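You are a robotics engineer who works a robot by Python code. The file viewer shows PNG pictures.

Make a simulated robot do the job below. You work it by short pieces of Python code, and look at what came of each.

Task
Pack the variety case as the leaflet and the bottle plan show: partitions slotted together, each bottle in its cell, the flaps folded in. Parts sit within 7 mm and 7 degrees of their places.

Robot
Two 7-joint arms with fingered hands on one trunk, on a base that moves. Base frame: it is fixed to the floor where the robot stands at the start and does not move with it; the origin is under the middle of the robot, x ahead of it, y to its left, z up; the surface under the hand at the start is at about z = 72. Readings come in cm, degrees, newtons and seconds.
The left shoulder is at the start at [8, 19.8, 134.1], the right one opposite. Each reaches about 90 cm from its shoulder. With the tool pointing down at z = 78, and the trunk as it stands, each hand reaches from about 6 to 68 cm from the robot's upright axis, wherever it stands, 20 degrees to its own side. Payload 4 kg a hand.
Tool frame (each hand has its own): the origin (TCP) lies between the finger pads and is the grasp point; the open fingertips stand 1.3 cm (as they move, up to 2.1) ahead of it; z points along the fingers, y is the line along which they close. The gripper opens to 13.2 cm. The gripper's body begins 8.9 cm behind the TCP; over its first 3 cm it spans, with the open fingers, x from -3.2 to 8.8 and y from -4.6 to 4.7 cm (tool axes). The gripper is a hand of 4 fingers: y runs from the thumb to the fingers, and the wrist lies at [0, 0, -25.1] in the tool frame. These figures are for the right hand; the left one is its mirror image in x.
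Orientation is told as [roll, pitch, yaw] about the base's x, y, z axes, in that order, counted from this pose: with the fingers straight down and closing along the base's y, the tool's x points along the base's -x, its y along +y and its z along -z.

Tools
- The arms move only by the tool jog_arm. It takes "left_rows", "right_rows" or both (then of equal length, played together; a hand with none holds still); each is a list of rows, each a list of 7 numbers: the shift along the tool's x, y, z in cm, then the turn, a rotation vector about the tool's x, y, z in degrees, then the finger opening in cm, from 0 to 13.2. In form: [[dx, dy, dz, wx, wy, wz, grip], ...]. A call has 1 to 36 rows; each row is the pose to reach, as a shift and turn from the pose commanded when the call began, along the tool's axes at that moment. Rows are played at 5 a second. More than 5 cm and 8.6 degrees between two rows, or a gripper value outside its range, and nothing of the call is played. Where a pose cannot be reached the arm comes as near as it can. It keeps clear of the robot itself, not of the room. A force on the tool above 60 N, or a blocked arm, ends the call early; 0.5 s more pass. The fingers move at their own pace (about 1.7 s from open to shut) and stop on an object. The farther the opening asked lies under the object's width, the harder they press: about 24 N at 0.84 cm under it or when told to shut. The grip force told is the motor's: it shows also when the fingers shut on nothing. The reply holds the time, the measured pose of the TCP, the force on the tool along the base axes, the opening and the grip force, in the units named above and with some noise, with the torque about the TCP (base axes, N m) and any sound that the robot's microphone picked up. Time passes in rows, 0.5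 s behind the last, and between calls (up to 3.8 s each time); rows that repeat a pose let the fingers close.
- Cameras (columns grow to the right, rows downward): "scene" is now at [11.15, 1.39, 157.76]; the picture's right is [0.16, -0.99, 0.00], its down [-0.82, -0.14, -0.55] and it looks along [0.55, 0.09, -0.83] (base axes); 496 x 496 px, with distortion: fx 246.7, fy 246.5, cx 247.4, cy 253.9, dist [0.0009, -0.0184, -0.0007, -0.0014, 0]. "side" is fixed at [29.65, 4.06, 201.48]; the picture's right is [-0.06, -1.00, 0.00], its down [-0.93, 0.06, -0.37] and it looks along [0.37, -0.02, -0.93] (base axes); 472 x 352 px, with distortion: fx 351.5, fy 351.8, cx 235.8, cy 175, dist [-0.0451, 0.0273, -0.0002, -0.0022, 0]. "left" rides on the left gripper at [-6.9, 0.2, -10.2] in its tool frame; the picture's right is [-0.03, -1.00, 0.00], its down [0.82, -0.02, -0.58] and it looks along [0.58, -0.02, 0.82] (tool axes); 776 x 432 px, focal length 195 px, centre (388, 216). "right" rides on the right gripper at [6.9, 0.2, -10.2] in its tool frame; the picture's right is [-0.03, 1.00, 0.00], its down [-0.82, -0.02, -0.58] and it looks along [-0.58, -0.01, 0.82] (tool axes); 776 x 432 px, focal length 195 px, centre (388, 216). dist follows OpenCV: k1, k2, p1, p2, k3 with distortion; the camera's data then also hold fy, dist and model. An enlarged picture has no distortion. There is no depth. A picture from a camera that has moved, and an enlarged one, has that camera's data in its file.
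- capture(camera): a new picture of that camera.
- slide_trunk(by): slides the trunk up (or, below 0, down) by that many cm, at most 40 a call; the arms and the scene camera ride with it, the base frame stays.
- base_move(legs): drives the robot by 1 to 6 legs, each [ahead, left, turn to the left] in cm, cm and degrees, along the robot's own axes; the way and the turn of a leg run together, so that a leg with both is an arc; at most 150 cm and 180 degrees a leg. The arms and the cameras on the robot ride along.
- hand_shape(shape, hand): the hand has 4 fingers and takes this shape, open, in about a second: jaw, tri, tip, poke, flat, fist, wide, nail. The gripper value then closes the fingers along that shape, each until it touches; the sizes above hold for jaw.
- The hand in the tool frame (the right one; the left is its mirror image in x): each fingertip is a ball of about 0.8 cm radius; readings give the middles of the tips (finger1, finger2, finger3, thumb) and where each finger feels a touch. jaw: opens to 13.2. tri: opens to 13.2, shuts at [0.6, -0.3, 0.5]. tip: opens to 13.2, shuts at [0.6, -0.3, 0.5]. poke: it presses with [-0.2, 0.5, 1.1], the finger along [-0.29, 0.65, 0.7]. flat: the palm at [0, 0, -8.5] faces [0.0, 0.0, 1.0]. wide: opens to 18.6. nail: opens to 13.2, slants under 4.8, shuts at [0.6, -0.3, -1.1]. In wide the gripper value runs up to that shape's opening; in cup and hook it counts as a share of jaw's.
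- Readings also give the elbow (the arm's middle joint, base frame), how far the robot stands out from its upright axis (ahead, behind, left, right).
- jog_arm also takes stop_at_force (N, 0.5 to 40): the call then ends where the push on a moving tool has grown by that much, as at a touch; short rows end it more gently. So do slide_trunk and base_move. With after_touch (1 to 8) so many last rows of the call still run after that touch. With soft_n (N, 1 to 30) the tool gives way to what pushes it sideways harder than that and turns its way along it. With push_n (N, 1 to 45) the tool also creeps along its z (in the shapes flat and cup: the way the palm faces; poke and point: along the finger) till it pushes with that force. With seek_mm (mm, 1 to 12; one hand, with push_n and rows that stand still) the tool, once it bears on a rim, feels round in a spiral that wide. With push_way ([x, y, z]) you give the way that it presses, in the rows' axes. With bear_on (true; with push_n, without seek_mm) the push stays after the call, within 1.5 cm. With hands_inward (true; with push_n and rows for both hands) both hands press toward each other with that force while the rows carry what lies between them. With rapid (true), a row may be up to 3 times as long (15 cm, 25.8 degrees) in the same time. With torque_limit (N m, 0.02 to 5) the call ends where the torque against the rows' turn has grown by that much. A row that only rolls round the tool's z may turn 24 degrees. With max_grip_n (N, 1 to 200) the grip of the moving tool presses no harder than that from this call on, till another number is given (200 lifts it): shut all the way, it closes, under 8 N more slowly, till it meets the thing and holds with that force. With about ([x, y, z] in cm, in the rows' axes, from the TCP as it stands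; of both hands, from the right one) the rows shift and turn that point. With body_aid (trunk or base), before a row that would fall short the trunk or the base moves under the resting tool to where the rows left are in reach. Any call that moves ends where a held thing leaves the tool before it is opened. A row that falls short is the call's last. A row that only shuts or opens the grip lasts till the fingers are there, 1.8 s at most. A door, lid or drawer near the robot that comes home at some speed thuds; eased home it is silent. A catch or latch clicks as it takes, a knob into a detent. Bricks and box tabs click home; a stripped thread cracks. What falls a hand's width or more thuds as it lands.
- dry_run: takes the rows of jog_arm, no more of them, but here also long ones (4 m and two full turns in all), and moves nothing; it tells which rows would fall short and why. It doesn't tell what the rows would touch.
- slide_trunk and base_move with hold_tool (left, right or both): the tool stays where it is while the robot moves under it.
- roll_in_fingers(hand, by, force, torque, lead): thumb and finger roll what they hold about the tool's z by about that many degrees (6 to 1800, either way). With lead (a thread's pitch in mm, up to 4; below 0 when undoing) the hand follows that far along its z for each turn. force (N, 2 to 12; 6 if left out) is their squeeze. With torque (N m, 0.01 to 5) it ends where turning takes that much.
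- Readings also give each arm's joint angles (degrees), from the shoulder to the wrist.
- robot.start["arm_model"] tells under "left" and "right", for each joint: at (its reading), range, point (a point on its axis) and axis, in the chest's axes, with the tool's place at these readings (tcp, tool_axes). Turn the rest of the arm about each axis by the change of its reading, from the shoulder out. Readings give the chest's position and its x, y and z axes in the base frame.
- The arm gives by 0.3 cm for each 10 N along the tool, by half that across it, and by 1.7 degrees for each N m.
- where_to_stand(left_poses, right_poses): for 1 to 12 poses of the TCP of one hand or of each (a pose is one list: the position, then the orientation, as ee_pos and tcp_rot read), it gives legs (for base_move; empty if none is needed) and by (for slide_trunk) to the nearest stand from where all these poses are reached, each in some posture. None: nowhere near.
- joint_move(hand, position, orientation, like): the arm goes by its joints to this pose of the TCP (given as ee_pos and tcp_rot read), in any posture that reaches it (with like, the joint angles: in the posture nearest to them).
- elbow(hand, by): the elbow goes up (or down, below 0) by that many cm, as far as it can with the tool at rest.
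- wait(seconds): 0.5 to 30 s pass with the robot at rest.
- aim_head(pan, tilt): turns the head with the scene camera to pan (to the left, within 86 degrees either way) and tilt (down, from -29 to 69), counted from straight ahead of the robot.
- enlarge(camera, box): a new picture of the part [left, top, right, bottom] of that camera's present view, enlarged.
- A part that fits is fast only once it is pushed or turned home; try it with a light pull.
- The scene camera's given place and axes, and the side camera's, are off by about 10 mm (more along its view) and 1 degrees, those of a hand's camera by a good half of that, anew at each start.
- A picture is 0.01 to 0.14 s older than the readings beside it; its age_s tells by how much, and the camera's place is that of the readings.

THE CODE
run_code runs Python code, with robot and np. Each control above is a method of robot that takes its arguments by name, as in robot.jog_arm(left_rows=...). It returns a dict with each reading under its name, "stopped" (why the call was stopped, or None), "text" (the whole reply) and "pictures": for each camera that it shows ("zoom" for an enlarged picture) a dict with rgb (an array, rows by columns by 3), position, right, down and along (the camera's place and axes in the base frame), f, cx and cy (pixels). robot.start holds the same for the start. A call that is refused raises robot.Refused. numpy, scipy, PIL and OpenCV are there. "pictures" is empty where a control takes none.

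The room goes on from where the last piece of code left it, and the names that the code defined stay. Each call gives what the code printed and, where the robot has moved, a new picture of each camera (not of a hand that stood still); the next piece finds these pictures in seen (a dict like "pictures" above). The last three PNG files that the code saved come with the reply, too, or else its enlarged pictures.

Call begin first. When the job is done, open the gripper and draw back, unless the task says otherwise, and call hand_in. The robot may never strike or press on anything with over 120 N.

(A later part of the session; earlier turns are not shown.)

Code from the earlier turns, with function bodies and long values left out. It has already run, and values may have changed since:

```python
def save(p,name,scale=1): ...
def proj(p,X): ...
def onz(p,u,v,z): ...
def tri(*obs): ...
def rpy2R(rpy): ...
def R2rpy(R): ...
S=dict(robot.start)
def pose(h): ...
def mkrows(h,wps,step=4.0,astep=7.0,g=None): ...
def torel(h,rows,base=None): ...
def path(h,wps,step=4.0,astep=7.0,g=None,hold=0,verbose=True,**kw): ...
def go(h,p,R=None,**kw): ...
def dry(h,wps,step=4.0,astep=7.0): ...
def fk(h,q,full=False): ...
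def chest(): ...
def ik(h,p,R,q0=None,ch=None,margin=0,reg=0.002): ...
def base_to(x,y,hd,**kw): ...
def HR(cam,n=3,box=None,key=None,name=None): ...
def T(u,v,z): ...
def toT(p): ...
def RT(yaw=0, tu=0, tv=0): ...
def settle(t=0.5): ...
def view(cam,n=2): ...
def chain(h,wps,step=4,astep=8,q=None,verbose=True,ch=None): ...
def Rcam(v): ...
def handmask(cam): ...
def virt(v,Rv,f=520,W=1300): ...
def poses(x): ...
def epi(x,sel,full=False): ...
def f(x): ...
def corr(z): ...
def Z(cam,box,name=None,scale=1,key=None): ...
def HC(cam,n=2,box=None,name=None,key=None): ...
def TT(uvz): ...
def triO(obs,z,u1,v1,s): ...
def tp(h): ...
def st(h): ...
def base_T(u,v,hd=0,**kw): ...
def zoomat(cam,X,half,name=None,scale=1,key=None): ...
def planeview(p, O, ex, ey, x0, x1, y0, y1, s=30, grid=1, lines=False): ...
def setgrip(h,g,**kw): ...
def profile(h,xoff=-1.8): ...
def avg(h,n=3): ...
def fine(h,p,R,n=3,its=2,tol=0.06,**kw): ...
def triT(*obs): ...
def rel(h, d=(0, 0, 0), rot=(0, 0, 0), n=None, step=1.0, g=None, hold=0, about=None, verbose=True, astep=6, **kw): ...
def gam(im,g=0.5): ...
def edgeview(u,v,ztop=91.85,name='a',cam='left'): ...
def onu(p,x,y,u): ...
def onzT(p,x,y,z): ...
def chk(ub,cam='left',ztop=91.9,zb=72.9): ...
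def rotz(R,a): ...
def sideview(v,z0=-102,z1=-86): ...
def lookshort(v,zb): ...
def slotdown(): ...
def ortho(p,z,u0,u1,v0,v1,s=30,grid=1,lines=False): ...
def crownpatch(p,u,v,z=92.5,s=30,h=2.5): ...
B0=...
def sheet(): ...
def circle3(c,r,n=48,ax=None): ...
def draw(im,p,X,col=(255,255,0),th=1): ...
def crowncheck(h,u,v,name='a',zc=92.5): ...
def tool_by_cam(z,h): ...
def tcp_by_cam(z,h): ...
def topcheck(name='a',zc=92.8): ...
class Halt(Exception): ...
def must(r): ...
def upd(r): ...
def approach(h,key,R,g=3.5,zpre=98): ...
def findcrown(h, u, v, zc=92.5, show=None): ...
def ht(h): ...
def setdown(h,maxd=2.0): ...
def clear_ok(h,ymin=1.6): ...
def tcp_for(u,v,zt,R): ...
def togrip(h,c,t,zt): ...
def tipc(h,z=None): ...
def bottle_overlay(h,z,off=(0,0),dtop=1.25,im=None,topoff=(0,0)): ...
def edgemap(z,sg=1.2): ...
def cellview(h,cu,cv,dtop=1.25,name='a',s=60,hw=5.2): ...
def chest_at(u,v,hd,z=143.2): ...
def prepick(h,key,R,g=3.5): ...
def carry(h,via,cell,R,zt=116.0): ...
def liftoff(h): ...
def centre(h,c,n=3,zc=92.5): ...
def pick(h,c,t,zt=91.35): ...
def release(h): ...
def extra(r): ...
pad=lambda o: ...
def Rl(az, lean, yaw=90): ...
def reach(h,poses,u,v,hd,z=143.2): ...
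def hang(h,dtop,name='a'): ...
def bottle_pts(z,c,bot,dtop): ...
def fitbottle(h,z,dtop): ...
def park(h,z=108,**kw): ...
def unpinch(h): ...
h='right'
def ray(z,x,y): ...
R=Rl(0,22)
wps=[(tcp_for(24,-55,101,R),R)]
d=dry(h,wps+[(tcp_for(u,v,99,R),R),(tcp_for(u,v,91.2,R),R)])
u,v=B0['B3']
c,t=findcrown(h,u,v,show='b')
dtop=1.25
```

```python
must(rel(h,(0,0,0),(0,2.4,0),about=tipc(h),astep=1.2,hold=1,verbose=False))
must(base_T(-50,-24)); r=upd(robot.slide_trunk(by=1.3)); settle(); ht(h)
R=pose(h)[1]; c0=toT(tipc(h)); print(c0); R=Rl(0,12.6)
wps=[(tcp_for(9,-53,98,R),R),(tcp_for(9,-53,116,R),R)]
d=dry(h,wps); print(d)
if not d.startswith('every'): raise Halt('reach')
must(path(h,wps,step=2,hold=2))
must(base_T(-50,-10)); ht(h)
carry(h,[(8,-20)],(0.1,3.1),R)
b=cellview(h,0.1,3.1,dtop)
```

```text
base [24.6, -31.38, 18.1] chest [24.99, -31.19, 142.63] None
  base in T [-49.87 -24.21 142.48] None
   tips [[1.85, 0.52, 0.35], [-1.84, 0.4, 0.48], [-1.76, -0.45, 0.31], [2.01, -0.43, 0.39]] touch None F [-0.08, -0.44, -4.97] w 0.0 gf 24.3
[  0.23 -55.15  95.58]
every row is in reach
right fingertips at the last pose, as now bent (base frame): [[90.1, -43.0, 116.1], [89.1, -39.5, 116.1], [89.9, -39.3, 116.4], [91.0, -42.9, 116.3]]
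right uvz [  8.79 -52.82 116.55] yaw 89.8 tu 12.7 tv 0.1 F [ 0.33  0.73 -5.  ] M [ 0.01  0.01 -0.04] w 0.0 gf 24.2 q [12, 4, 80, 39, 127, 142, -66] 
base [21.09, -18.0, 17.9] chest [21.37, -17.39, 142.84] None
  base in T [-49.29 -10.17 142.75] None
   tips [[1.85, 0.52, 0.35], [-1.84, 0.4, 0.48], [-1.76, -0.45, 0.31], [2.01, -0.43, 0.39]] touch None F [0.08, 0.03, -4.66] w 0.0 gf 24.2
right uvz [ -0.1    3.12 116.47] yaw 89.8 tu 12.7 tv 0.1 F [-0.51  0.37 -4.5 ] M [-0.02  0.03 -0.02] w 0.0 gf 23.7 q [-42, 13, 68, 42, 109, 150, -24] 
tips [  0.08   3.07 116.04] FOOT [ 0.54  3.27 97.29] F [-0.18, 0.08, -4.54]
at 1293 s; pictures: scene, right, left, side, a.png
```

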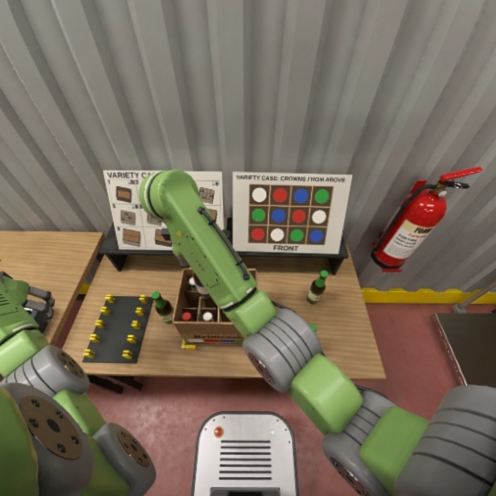

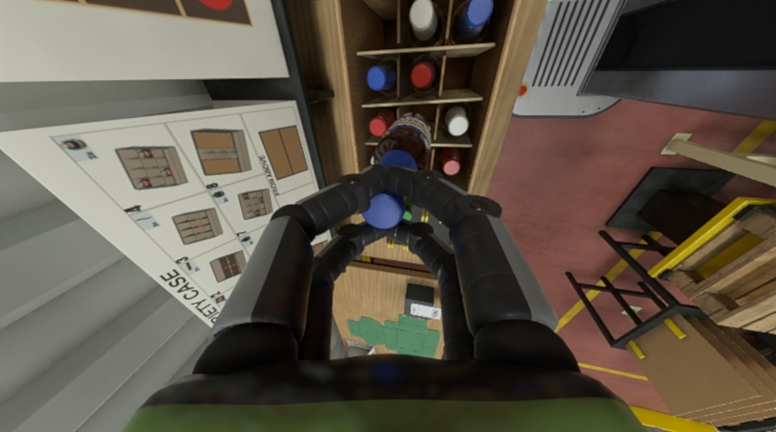

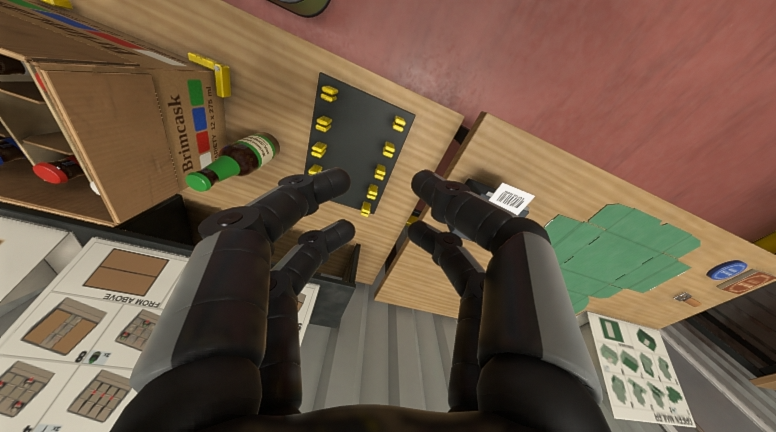

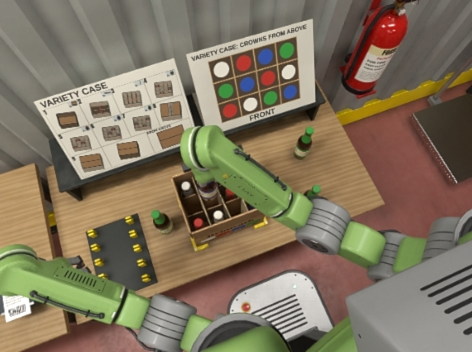

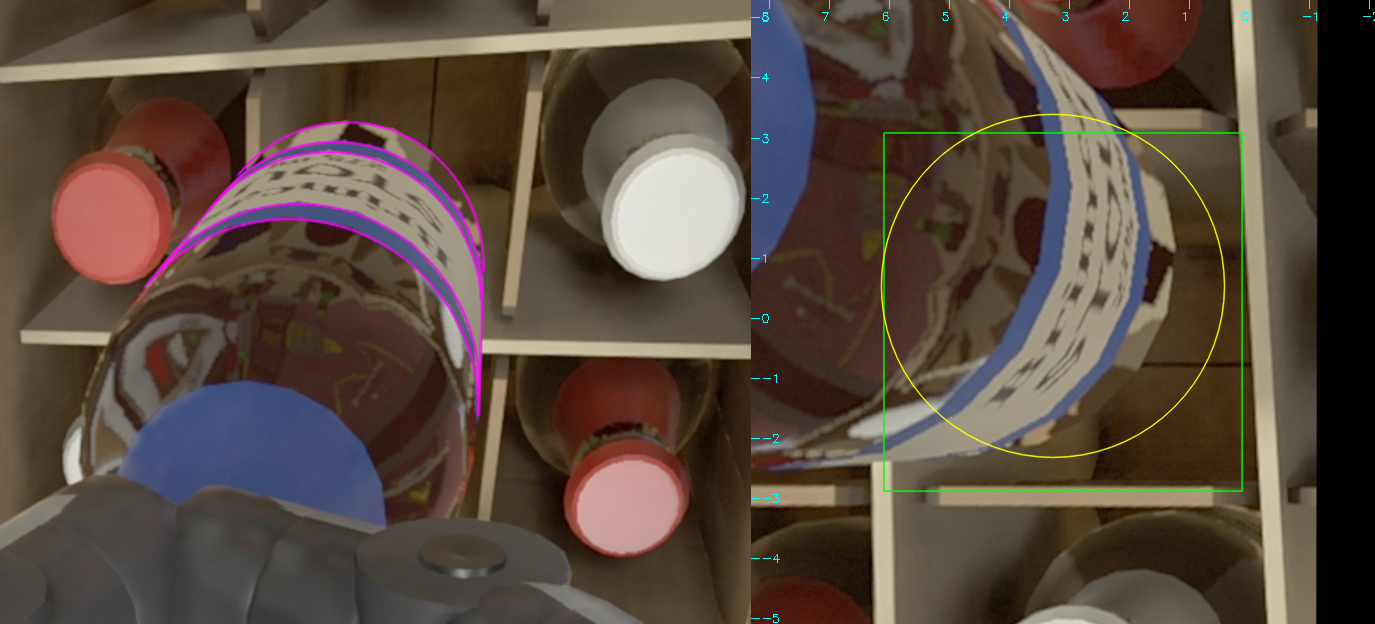

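```python
must(rel(h,(0,-0.3,0),(0,1.0,0),about=tipc(h),hold=2,verbose=False)); settle()
must(rel(h,(0,0,-3.7),step=0.4,stop_at_force=2,verbose=False)); settle()
b=cellview(h,0.2,2.97,dtop)
```

```text
tips [ -0.07   2.54 112.27] FOOT [ 0.27  2.75 93.52] F [0.25, -0.11, -4.44]
at 1297 s; pictures: scene, right, side, a.png
```

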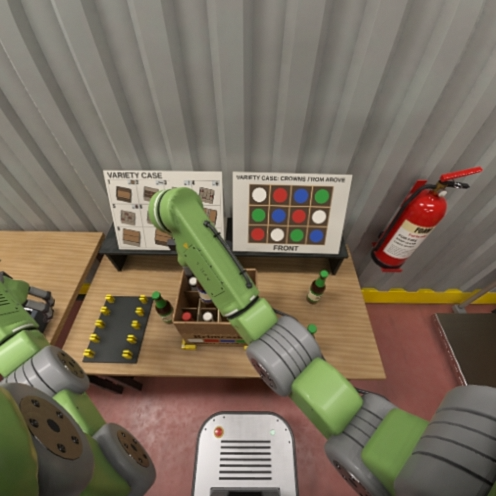

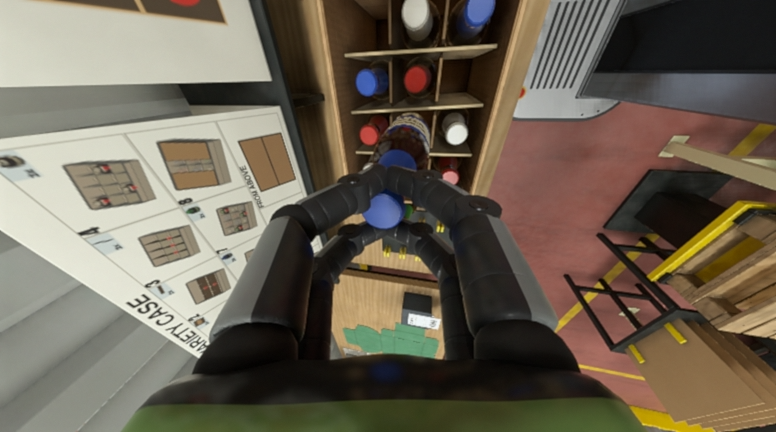

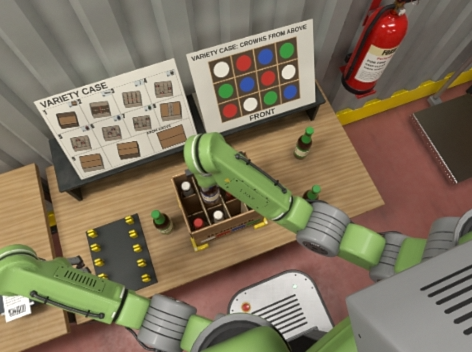

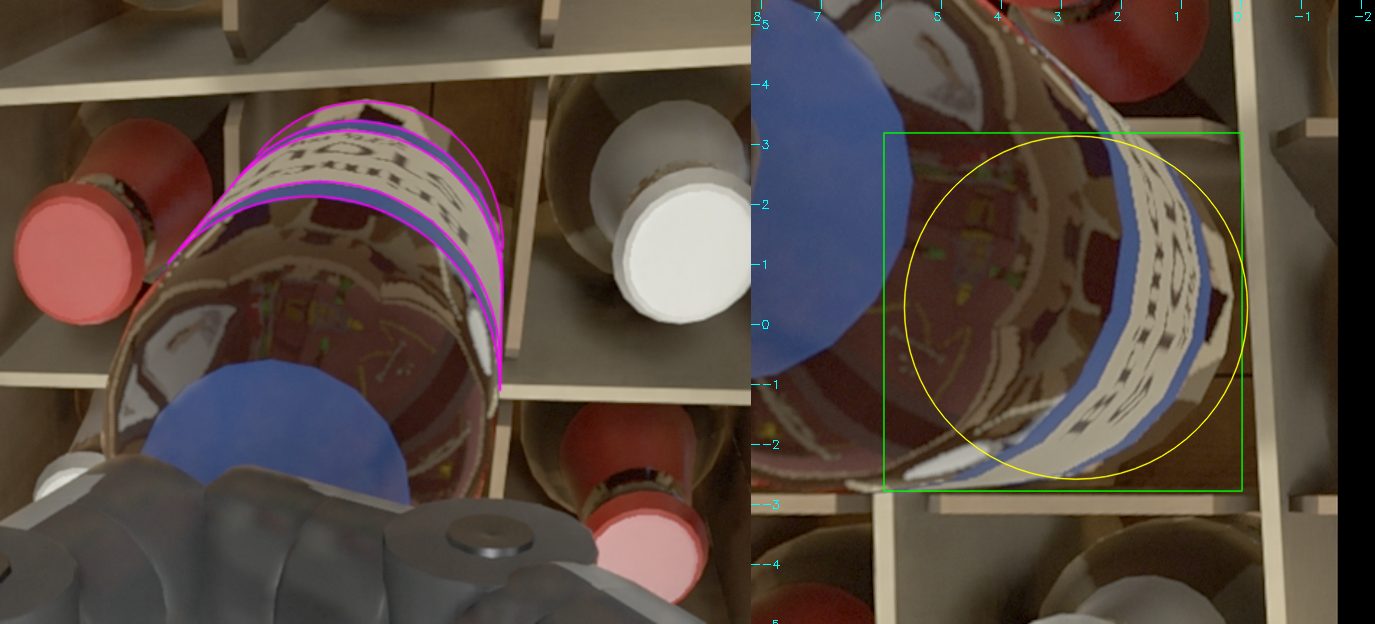

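```python
must(rel(h,(-0.1,0.12,0),hold=2,verbose=False))
must(rel(h,(0,0,-3.2),step=0.25,stop_at_force=2.5,verbose=False)); settle(); print(S[h+'_mean force'])
c_=toT(tipc(h))
must(rel(h,(0.15-c_[0],2.9-c_[1],94.2-c_[2]),step=0.7,stop_at_force=2.5,hold=2)); settle(); ht(h)
must(rel(h,(0,0,0),(0,10,0),about=tipc(h),astep=1.3,hold=2,stop_at_force=3.5)); settle(); ht(h)
c_=toT(tipc(h)); print(c_)
must(rel(h,(0,0,92.8-c_[2]),step=0.3,stop_at_force=2.5,hold=1,verbose=False))
setdown(h)
z=Z(h,[318,140,458,253],'a')
```

```text
[0.17, 0.1, -4.72]
right uvz [ 0.08  2.73 94.7 ] yaw 89.9 tu 11.7 tv -0.0 F [-0.06 -0.19 -4.9 ] M [-0.01  0.   -0.01] w 0.0 gf 24.0 q [-41, 12, 34, 55, 136, 112, 4] 
   tips [[1.85, 0.52, 0.35], [-1.84, 0.4, 0.48], [-1.76, -0.45, 0.31], [2.01, -0.43, 0.39]] touch None F [-0.2, -0.19, -4.49] w 0.0 gf 24.2
right uvz [ 0.19  2.72 94.68] yaw 90.0 tu 1.5 tv 0.0 F [-0.32 -0.01 -4.5 ] M [-0.04  0.01 -0.02] w 0.0 gf 24.0 q [-38, 20, 31, 46, 139, 118, -2] 
   tips [[1.85, 0.52, 0.35], [-1.84, 0.4, 0.48], [-1.76, -0.45, 0.31], [2.01, -0.43, 0.39]] touch None F [0.15, 0.31, -4.11] w 0.0 gf 23.8
[ 0.2   2.74 94.19]
   >> right joints allow a turn about the tool's z of: [170.0, -180.0] | stopped in row 11 (right hand): the force on the tool changed by as much as was asked; the commanded pose now lies on the row's line, as far along as the tool got
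right uvz [ 0.23  2.88 92.41] yaw 90.0 tu 1.6 tv 0.1 F [-0.71  0.75  1.4 ] M [-0.02 -0.04 -0.01] w 0.0 gf 23.8 q [-38, 22, 27, 45, 142, 113, 1] 
   tips [[1.85, 0.52, 0.35], [-1.84, 0.4, 0.48], [-1.76, -0.45, 0.31], [2.01, -0.43, 0.39]] touch None F [-0.65, -0.41, 0.91] w 0.0 gf 23.8
at 1318 s; pictures: scene, right, side, a.png
```

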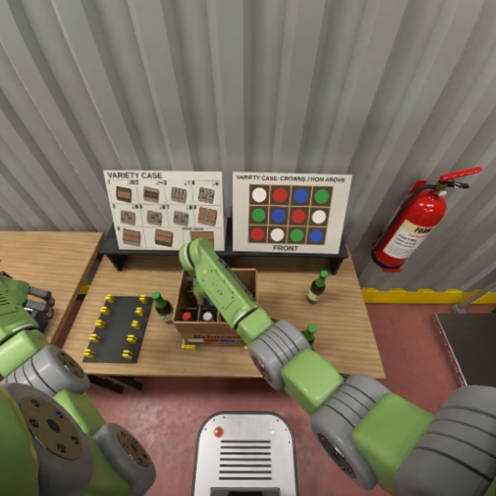

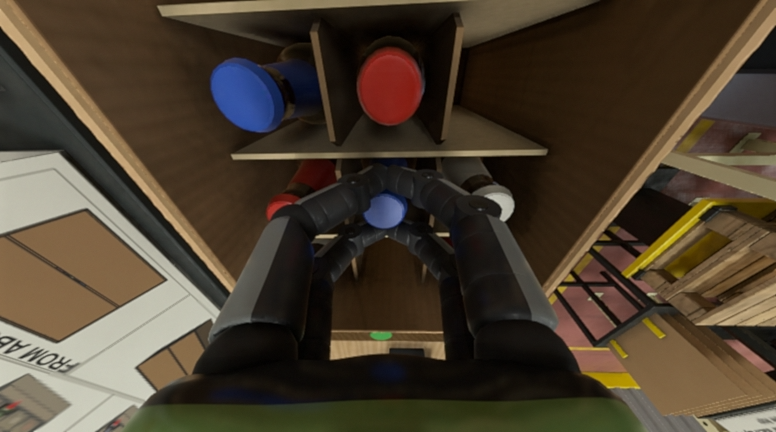

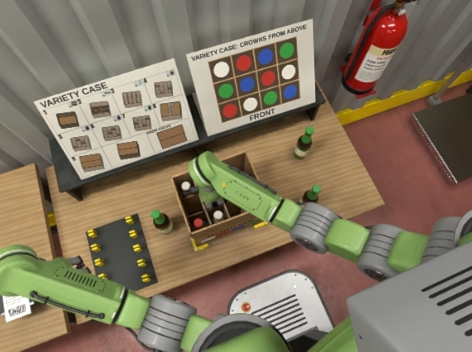

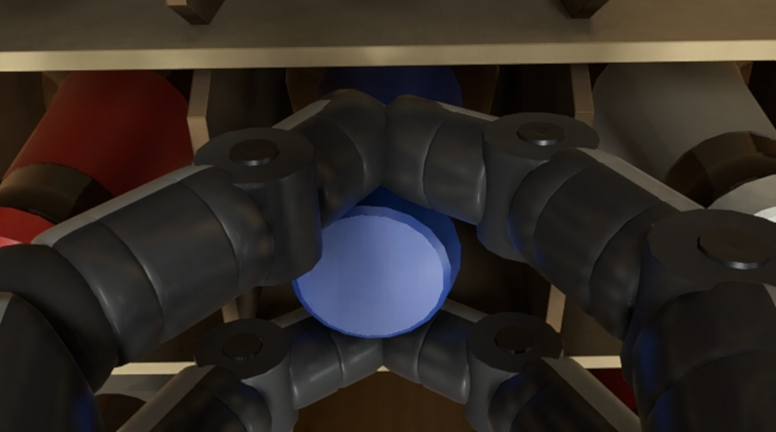

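```python
def release2(h):
    rel(h,(0,0,0.3),hold=3,verbose=False); ht(h)
    setgrip(h,0.5); settle(0.7); ht(h)
    setgrip(h,1.3); settle(0.7); ht(h)
    if np.hypot(*S[h+'_mean force'][:2])>2.2: raise Halt('neck pinched')
    setgrip(h,2.1); settle(0.7); ht(h)
    if np.hypot(*S[h+'_mean force'][:2])>2.2: raise Halt('neck pinched')
    setgrip(h,2.6); settle(0.7); ht(h)
    liftoff(h)
release2(h)
must(rel(h,(0,0,5),step=2,verbose=False))
z=Z(h,[270,0,500,200],'b')
```

```text
tips [[1.85, 0.52, 0.35], [-1.84, 0.4, 0.48], [-1.76, -0.45, 0.31], [2.01, -0.43, 0.39]] touch None F [-0.05, -0.11, -4.22] w 0.0 gf 23.5
   tips [[1.78, 1.08, 0.45], [-1.76, 1.05, 0.49], [-1.78, -1.12, 0.51], [1.77, -1.07, 0.55]] touch [None, None, [-1.34, -0.94, 0.59], [1.28, -0.92, 0.49]] F [-0.62, -0.05, 1.3] w 0.6 gf 0.0
   tips [[1.75, 1.46, 0.55], [-1.84, 1.4, 0.66], [-1.88, -1.5, 0.49], [1.84, -1.39, 0.52]] touch [None, [-1.19, 1.12, 0.6], None, None] F [-0.38, 0.17, 0.18] w 1.29 gf 0.1
   tips [[1.76, 1.8, 0.52], [-1.8, 1.89, 0.49], [-1.77, -1.75, 0.48], [1.8, -1.83, 0.46]] touch None F [-0.09, -0.24, -0.14] w 2.13 gf 0.1
   tips [[1.83, 2.16, 0.47], [-1.81, 2.14, 0.5], [-1.78, -2.11, 0.52], [1.81, -2.06, 0.56]] touch None F [-0.22, 0.2, -0.22] w 2.61 gf 0.0
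right uvz [  0.25   2.63 100.63] yaw 90.0 tu 1.6 tv 0.2 F [ 0.67 -0.53 -0.4 ] M [-0.02  0.01 -0.04] w 2.61 gf 0.0 q [-38, 19, 40, 46, 132, 131, -9]
at 1333 s; pictures: scene, right, side, b.png
```

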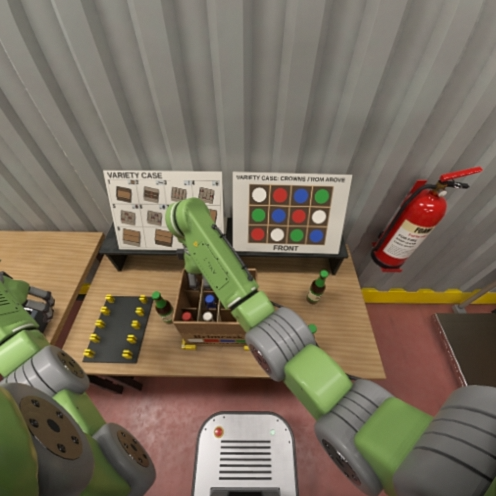

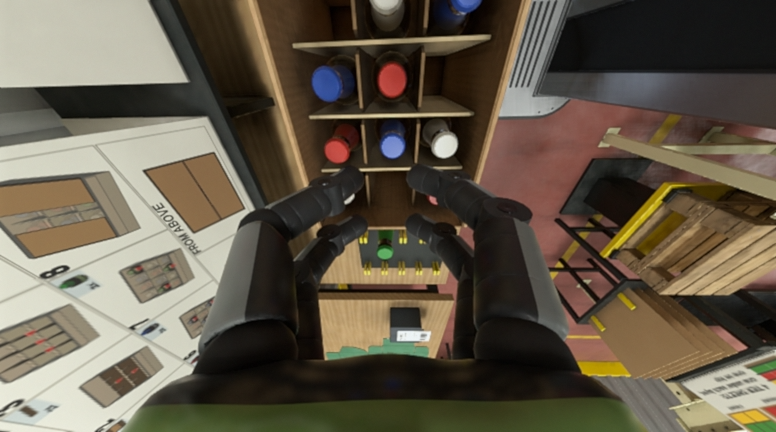

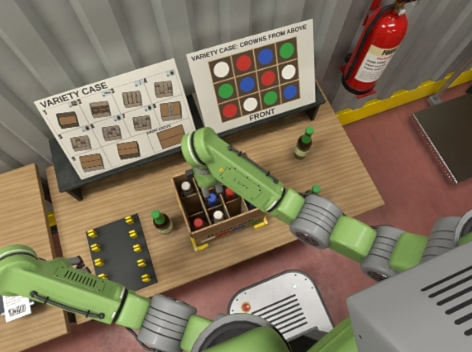

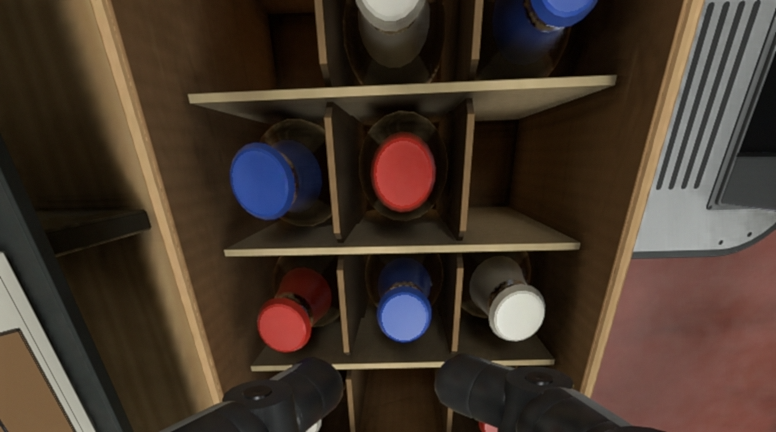

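```python
must(rel(h,(0,4,6),step=2,hold=2,verbose=False)); settle()
def gridview(h,name='a',box=None):
    z=Z(h,box or [250,0,520,190],key='gv'); save(gam(ortho('gv',91.8,-10.5,10.5,-13.5,13.5,40,1),0.6),name+'.png')
gridview(h)
```

```text
at 1335 s; pictures: scene, right, side, a.png
```

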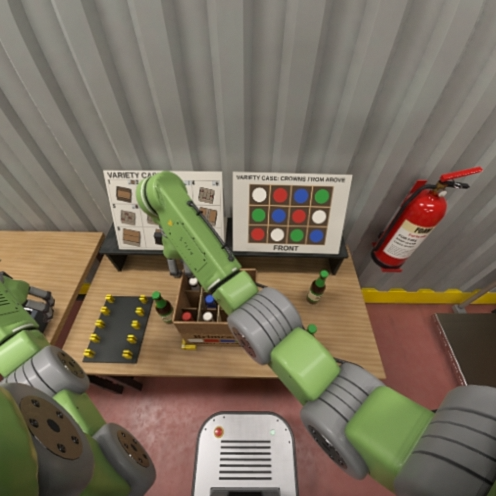

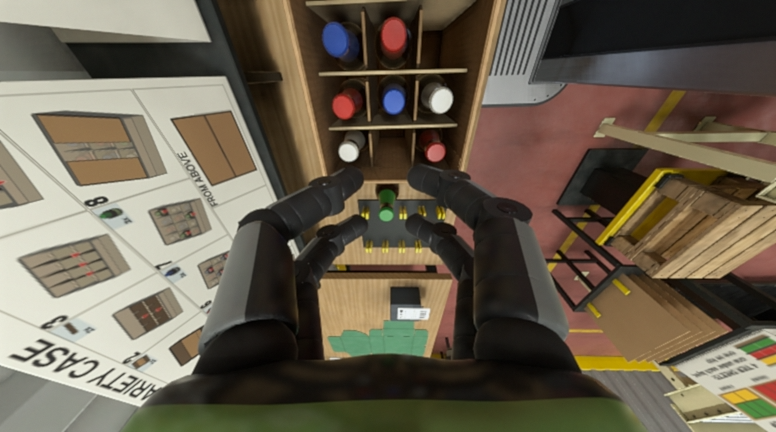

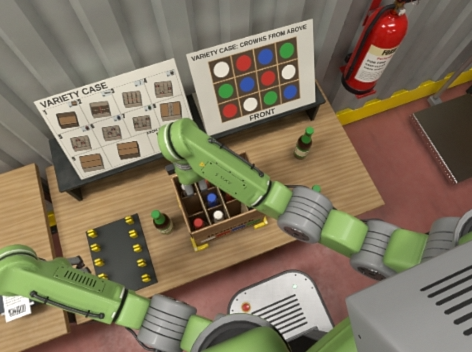

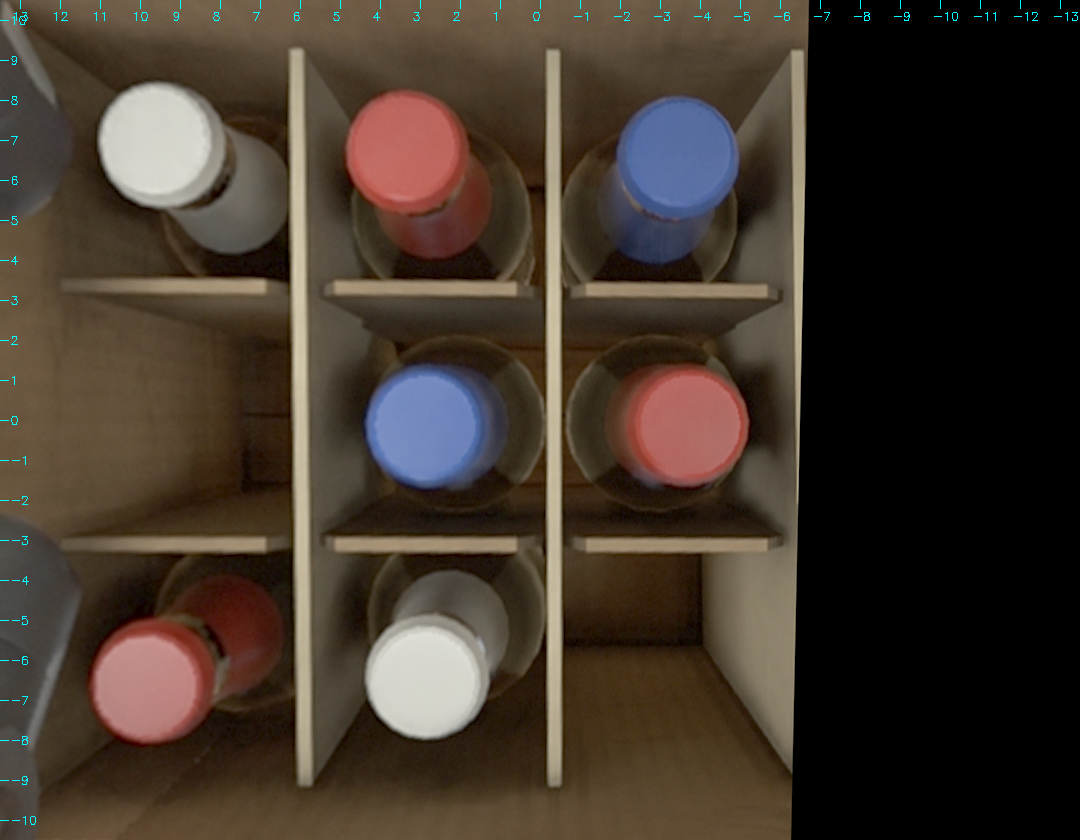

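```python
R=Rl(0,22); u,v=B0['G2']
ps=[(tcp_for(u,v,91.2,R),R),(tcp_for(u,v,116,Rl(0,15)),Rl(0,15)),(tcp_for(6.6,-9.6,116,Rl(0,15)),Rl(0,15)),(tcp_for(6.6,-9.6,92.2,Rl(0,21)),Rl(0,21))]
print(reach(h,ps,-49.3,-10.2,0))
wps=[(tcp_for(6,-15,106,Rl(0,12)),Rl(0,12)),(tcp_for(u,v,103,R),R)]
d=dry(h,wps+ps); print(d)
if d.startswith('every'):
    must(path(h,wps,g=3.5)); c,t=prepick(h,'G2',R)
```

```text
[(0.0, [10, -1, 39, 58, 158, 88, -36]), (0.0, [9, 5, 79, 37, 132, 135, -58]), (0.0, [-26, 5, 76, 41, 120, 139, -30]), (0.0, [-28, -4, 50, 49, 143, 91, 2])]
every row is in reach
right fingertips at the last pose, as now bent (base frame): [[73.4, -2.8, 91.5], [72.3, 0.6, 91.5], [76.0, 1.8, 93.0], [77.1, -1.7, 93.0]]
right uvz [ 10.71 -37.64 103.67] yaw 90.2 tu 21.7 tv 0.1 F [-0.16  0.16 -0.4 ] M [ 0.   -0.02  0.03] w 3.48 gf 0.0 q [11, -3, 52, 66, 146, 114, -47] 
right uvz [ 10.65 -37.61  95.48] yaw 89.7 tu 22.1 tv -0.4 F [ 0.75  0.71 -0.5 ] M [ 0.01 -0.03 -0.01] w 3.43 gf 0.0 q [11, -2, 41, 64, 154, 98, -40] 
crown [ 11.   -37.74] tcp by cam [ 10.82 -37.61  95.38]
at 1340 s; pictures: scene, right, side, b.png
```

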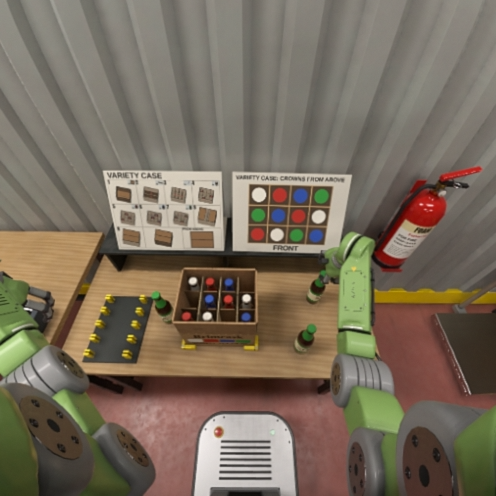

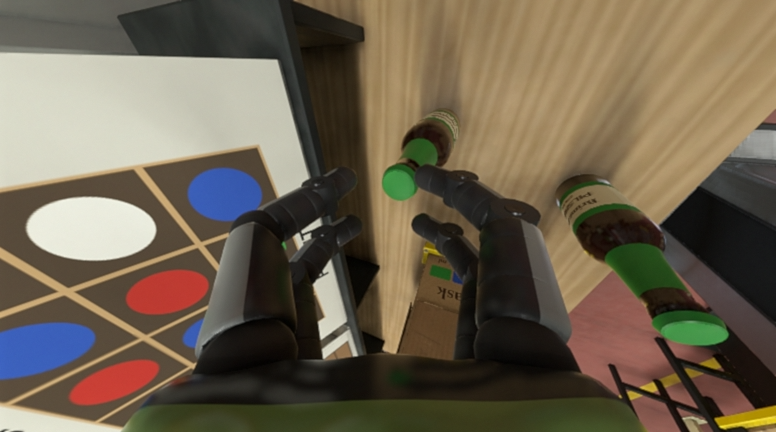

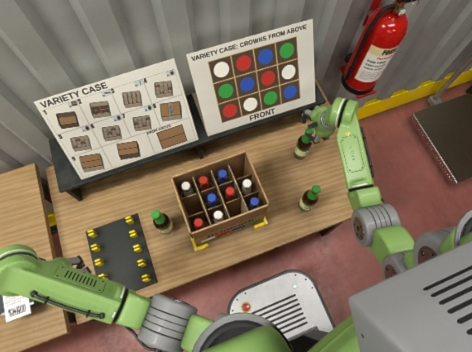

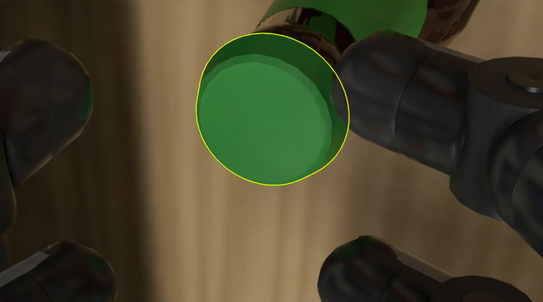

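```python
dtop=pick(h,c,t,zt=91.2); print('dtop',dtop); dtop=1.25
must(rel(h,(0,0,1.5),step=0.5,verbose=False))
must(rel(h,(0,0,0),(0,8,0),about=tipc(h),astep=2,hold=3,verbose=False)); settle(1.0)
R=Rl(0,14)
carry(h,[],(6.45,-9.55),R)
b=cellview(h,6.5,-9.6,dtop)
z=Z(h,[300,70,520,190],key='w'); save(gam(ortho('w',95.85,-3,11,-14,-6,45,1),0.7),'b.png')
```

```text
right uvz [ 10.56 -37.44  91.5 ] yaw 89.7 tu 22.1 tv -0.4 F [ 0.26 -0.5   0.1 ] M [ 0.03  0.03 -0.05] w 3.43 gf 0.1 q [11, -1, 36, 62, 157, 90, -37] 
crown [ 10.96 -37.8 ] tcp by cam [ 10.69 -37.57  91.57]
  off [ 0.08 -0.23]
crown [ 10.92 -37.82] tcp by cam [ 10.74 -37.81  91.61]
  off [-0.01 -0.01]
   tips [[1.74, 0.69, 0.49], [-1.8, 0.69, 0.52], [-1.73, -0.37, 0.42], [2.04, -0.25, 0.43]] touch [None, None, [-1.65, -0.14, 0.5], None] F [-0.55, -0.09, 0.11] w 0.0 gf 24.4
   tips [[1.74, 0.69, 0.49], [-1.73, 0.64, 0.57], [-1.73, -0.37, 0.42], [2.04, -0.25, 0.43]] touch None F [0.32, -0.21, -4.71] w 0.0 gf 23.8
dtop 1.483915300601467
right uvz [  6.31  -9.66 116.58] yaw 90.1 tu 13.8 tv 0.4 F [-0.57  0.18 -4.1 ] M [-0.    0.02 -0.03] w 0.0 gf 24.1 q [-25, 8, 67, 52, 111, 151, -40] 
tips [  6.64  -9.67 116.12] FOOT [ 6.7  -9.47 97.37] F [0.15, 0.13, -4.52]
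at 1364 s; pictures: scene, right, side, c.png, a.png, b.png
```

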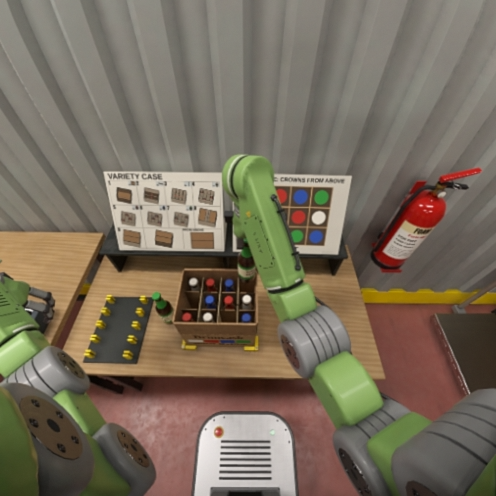

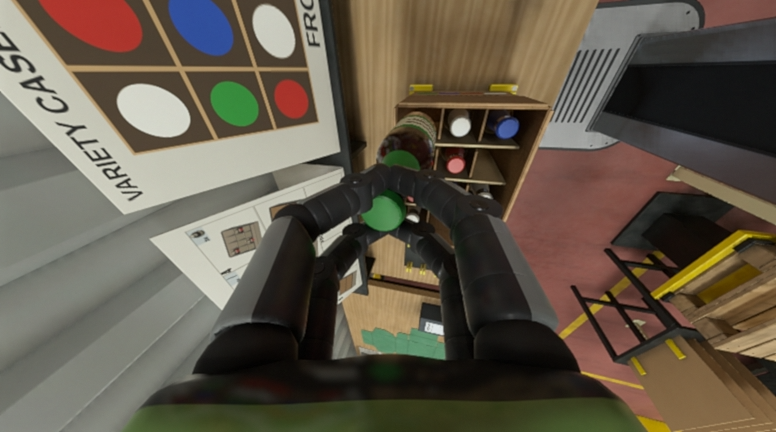

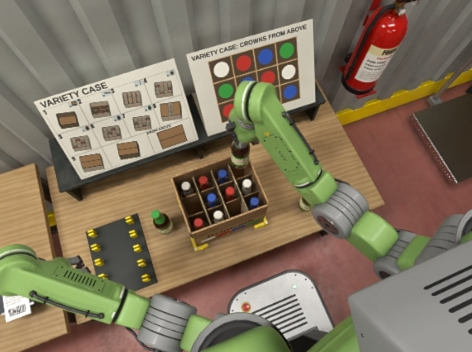

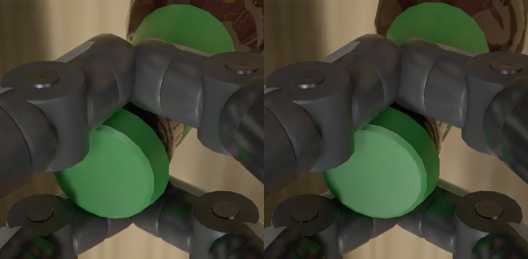

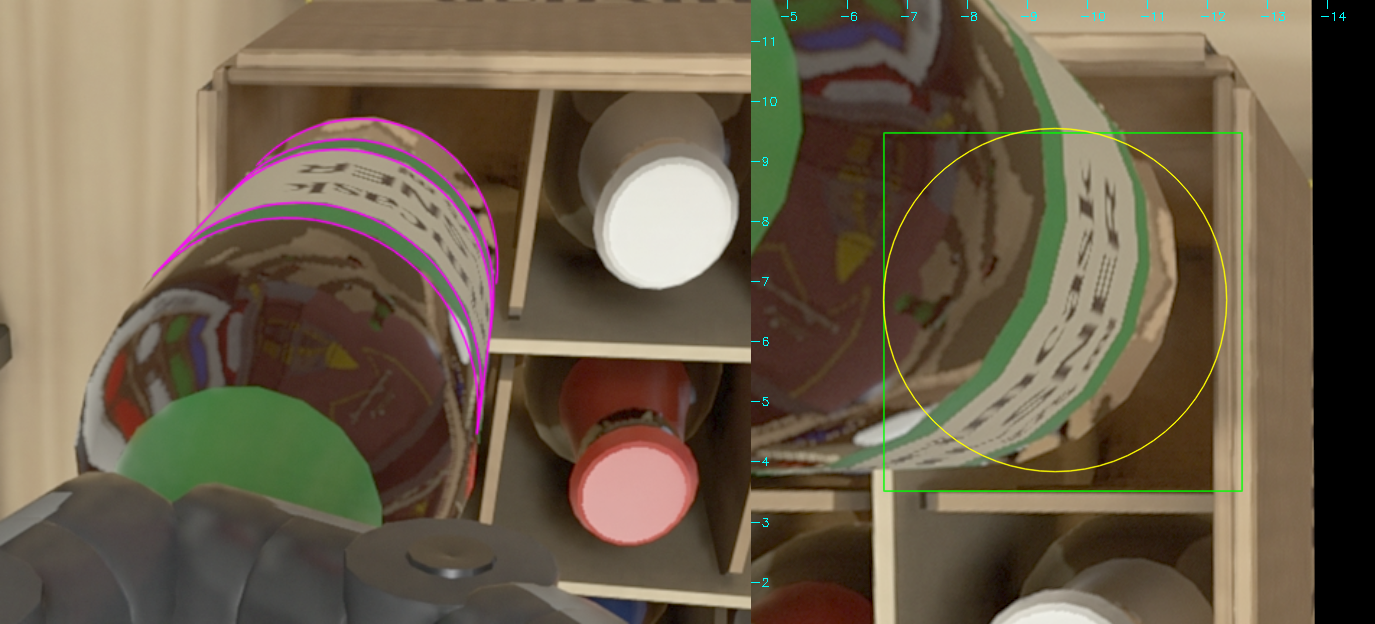

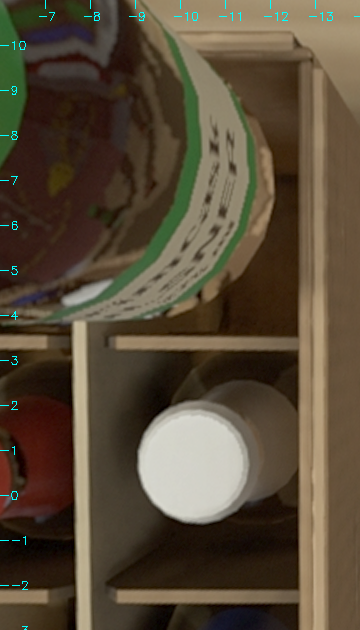

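```python
must(rel(h,(-0.13,-0.12,0),hold=2,verbose=False)); settle()
must(rel(h,(0,0,-3.8),step=0.35,stop_at_force=2,verbose=False)); settle()
b=cellview(h,6.58,-9.66,dtop)
```

```text
tips [  6.34  -9.83 112.36] FOOT [ 6.47 -9.58 93.61] F [-0.1, -0.02, -4.61]
at 1368 s; pictures: scene, right, side, a.png
```

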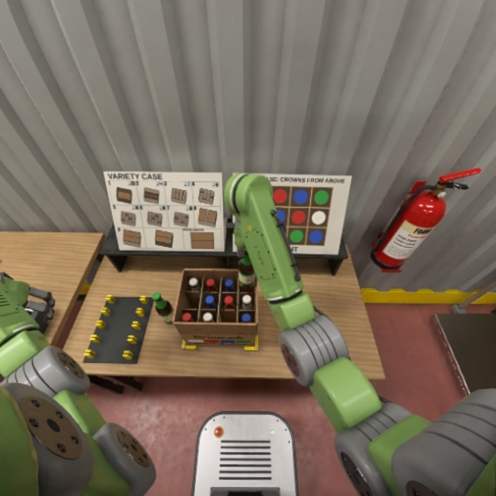

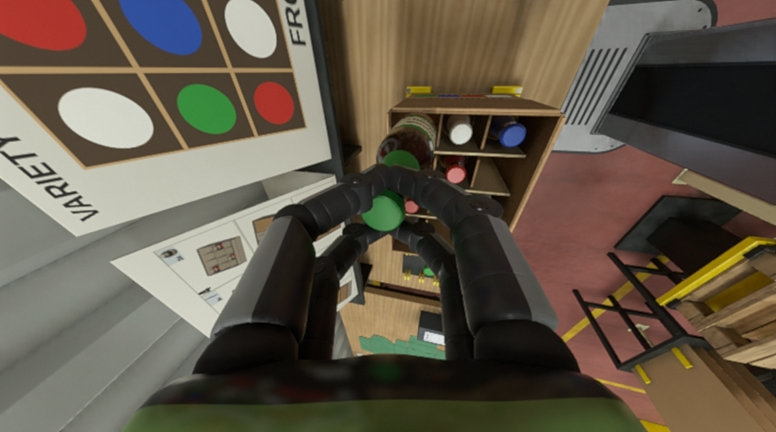

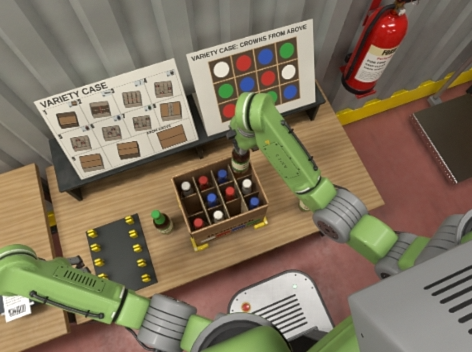

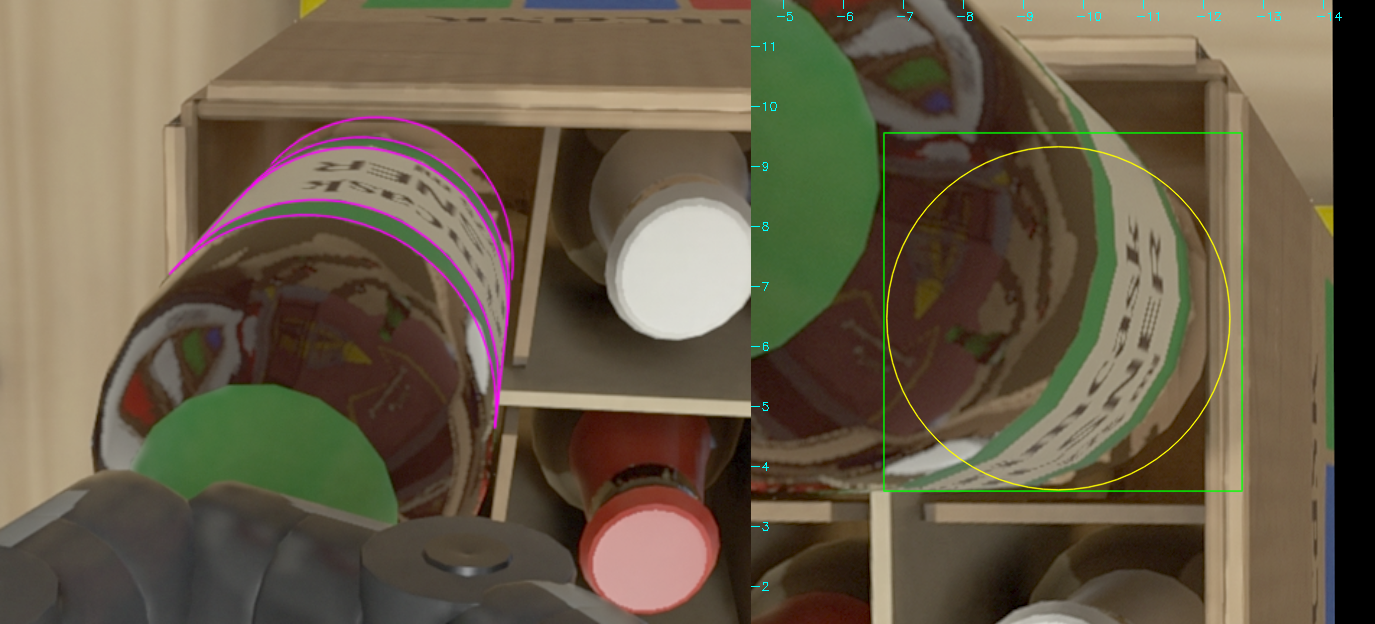

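```python
must(rel(h,(0,-0.12,0),hold=2,verbose=False))
must(rel(h,(0,0,-3.4),step=0.2,stop_at_force=2.5,verbose=False)); settle(); print(S[h+'_mean force'])
c_=toT(tipc(h))
must(rel(h,(6.3-c_[0],-9.5-c_[1],94.6-c_[2]),step=0.7,stop_at_force=2.5,hold=2)); settle(); ht(h)
must(rel(h,(0,0,0),(0,-8,0),about=tipc(h),astep=1.5,hold=2,stop_at_force=3.5)); settle(); ht(h)
c_=toT(tipc(h)); print(c_)
r=rel(h,(0,0,92.2-c_[2]),step=0.2,stop_at_force=2.2,hold=2); settle(); ht(h); print(toT(tipc(h)))
z=Z(h,[288,100,488,261],'a')
```

```text
[0.22, 0.63, -3.98]
right uvz [ 6.17 -9.66 95.03] yaw 90.2 tu 13.8 tv 0.4 F [ 0.73 -0.02 -4.6 ] M [-0.03  0.02 -0.03] w 0.0 gf 24.2 q [-25, 7, 32, 64, 139, 110, -11] 
   tips [[1.74, 0.69, 0.49], [-1.73, 0.64, 0.57], [-1.73, -0.37, 0.42], [2.04, -0.25, 0.43]] touch None F [-0.31, 0.54, -4.51] w 0.0 gf 24.1
right uvz [ 6.03 -9.67 94.89] yaw 90.2 tu 21.7 tv 0.2 F [-0.73  0.02 -4.4 ] M [-0.02  0.2   0.05] w 0.0 gf 24.4 q [-27, 1, 32, 71, 138, 102, -5] 
   tips [[1.74, 0.69, 0.49], [-1.73, 0.64, 0.57], [-1.73, -0.37, 0.42], [2.04, -0.25, 0.43]] touch None F [-0.97, -0.27, -4.35] w 0.0 gf 24.5
[ 6.21 -9.68 94.42]
right uvz [ 6.09 -9.76 92.75] yaw 90.2 tu 21.7 tv 0.2 F [-0.3  -0.64 -5.3 ] M [-0.04  0.14 -0.01] w 0.0 gf 24.1 q [-27, 2, 29, 70, 140, 98, -2] 
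   tips [[1.74, 0.69, 0.49], [-1.73, 0.64, 0.57], [-1.73, -0.37, 0.42], [2.04, -0.25, 0.43]] touch None F [-0.84, -0.28, -4.31] w 0.0 gf 23.7
[ 6.29 -9.75 92.29]
at 1386 s; pictures: scene, right, side, a.png
```

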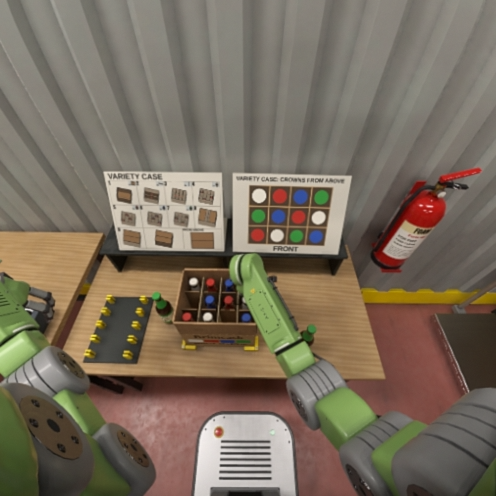

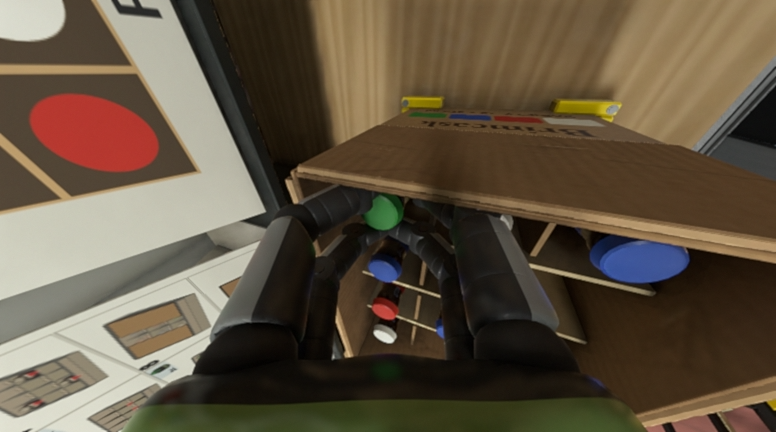

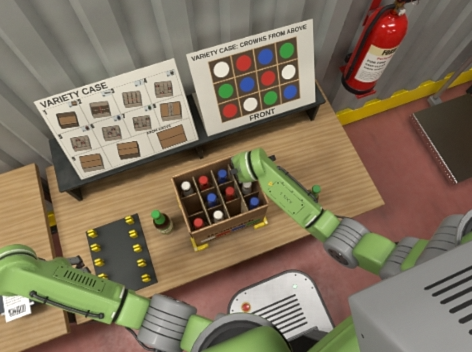

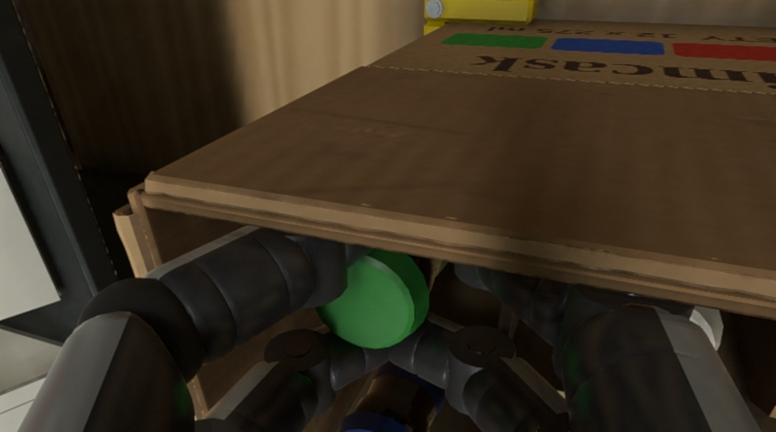

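```python
r=rel(h,(0,0.12,-0.3),step=0.1,stop_at_force=1.8,hold=2,verbose=False); settle(); ht(h)
setgrip(h,0.5); settle(1.0); ht(h)
r=rel(h,(-0.1,0,0.6),step=0.15,hold=2,stop_at_force=2.5,verbose=False); settle(); ht(h)
setgrip(h,1.7); settle(1.0); ht(h); st(h)
z=Z(h,[288,130,488,291],'a')
```

```text
tips [[1.74, 0.69, 0.49], [-1.73, 0.64, 0.57], [-1.73, -0.37, 0.42], [2.04, -0.25, 0.43]] touch None F [-0.5, -0.26, -4.69] w 0.0 gf 23.9
   tips [[1.77, 1.07, 0.5], [-1.85, 1.01, 0.52], [-1.8, -1.03, 0.51], [1.86, -1.15, 0.69]] touch [[1.81, 3.02, -0.06], None, [-1.13, -0.85, 0.46], [1.17, -0.92, 0.48]] F [0.43, 1.03, 2.0] w 0.45 gf 0.0
   tips [[1.83, 1.06, 0.62], [-1.85, 1.01, 0.52], [-1.8, -1.03, 0.51], [1.91, -1.12, 0.42]] touch [None, None, [-1.21, -0.85, 0.46], None] F [0.82, 0.04, -0.47] w 0.61 gf 0.1
   tips [[1.75, 1.64, 0.58], [-1.84, 1.62, 0.44], [-1.9, -1.65, 0.48], [1.95, -1.68, 0.62]] touch [None, None, [-1.22, -1.5, 0.57], None] F [-0.58, 0.29, -0.28] w 1.47 gf 0.1
right uvz [ 6.06 -9.58 92.98] yaw 90.2 tu 22.1 tv 0.3 F [0.43 0.7  0.4 ] M [ 0.   -0.03  0.03] w 1.47 gf 0.1 q [-27, 2, 30, 70, 140, 98, -2]
at 1395 s; pictures: scene, right, side, a.png
```

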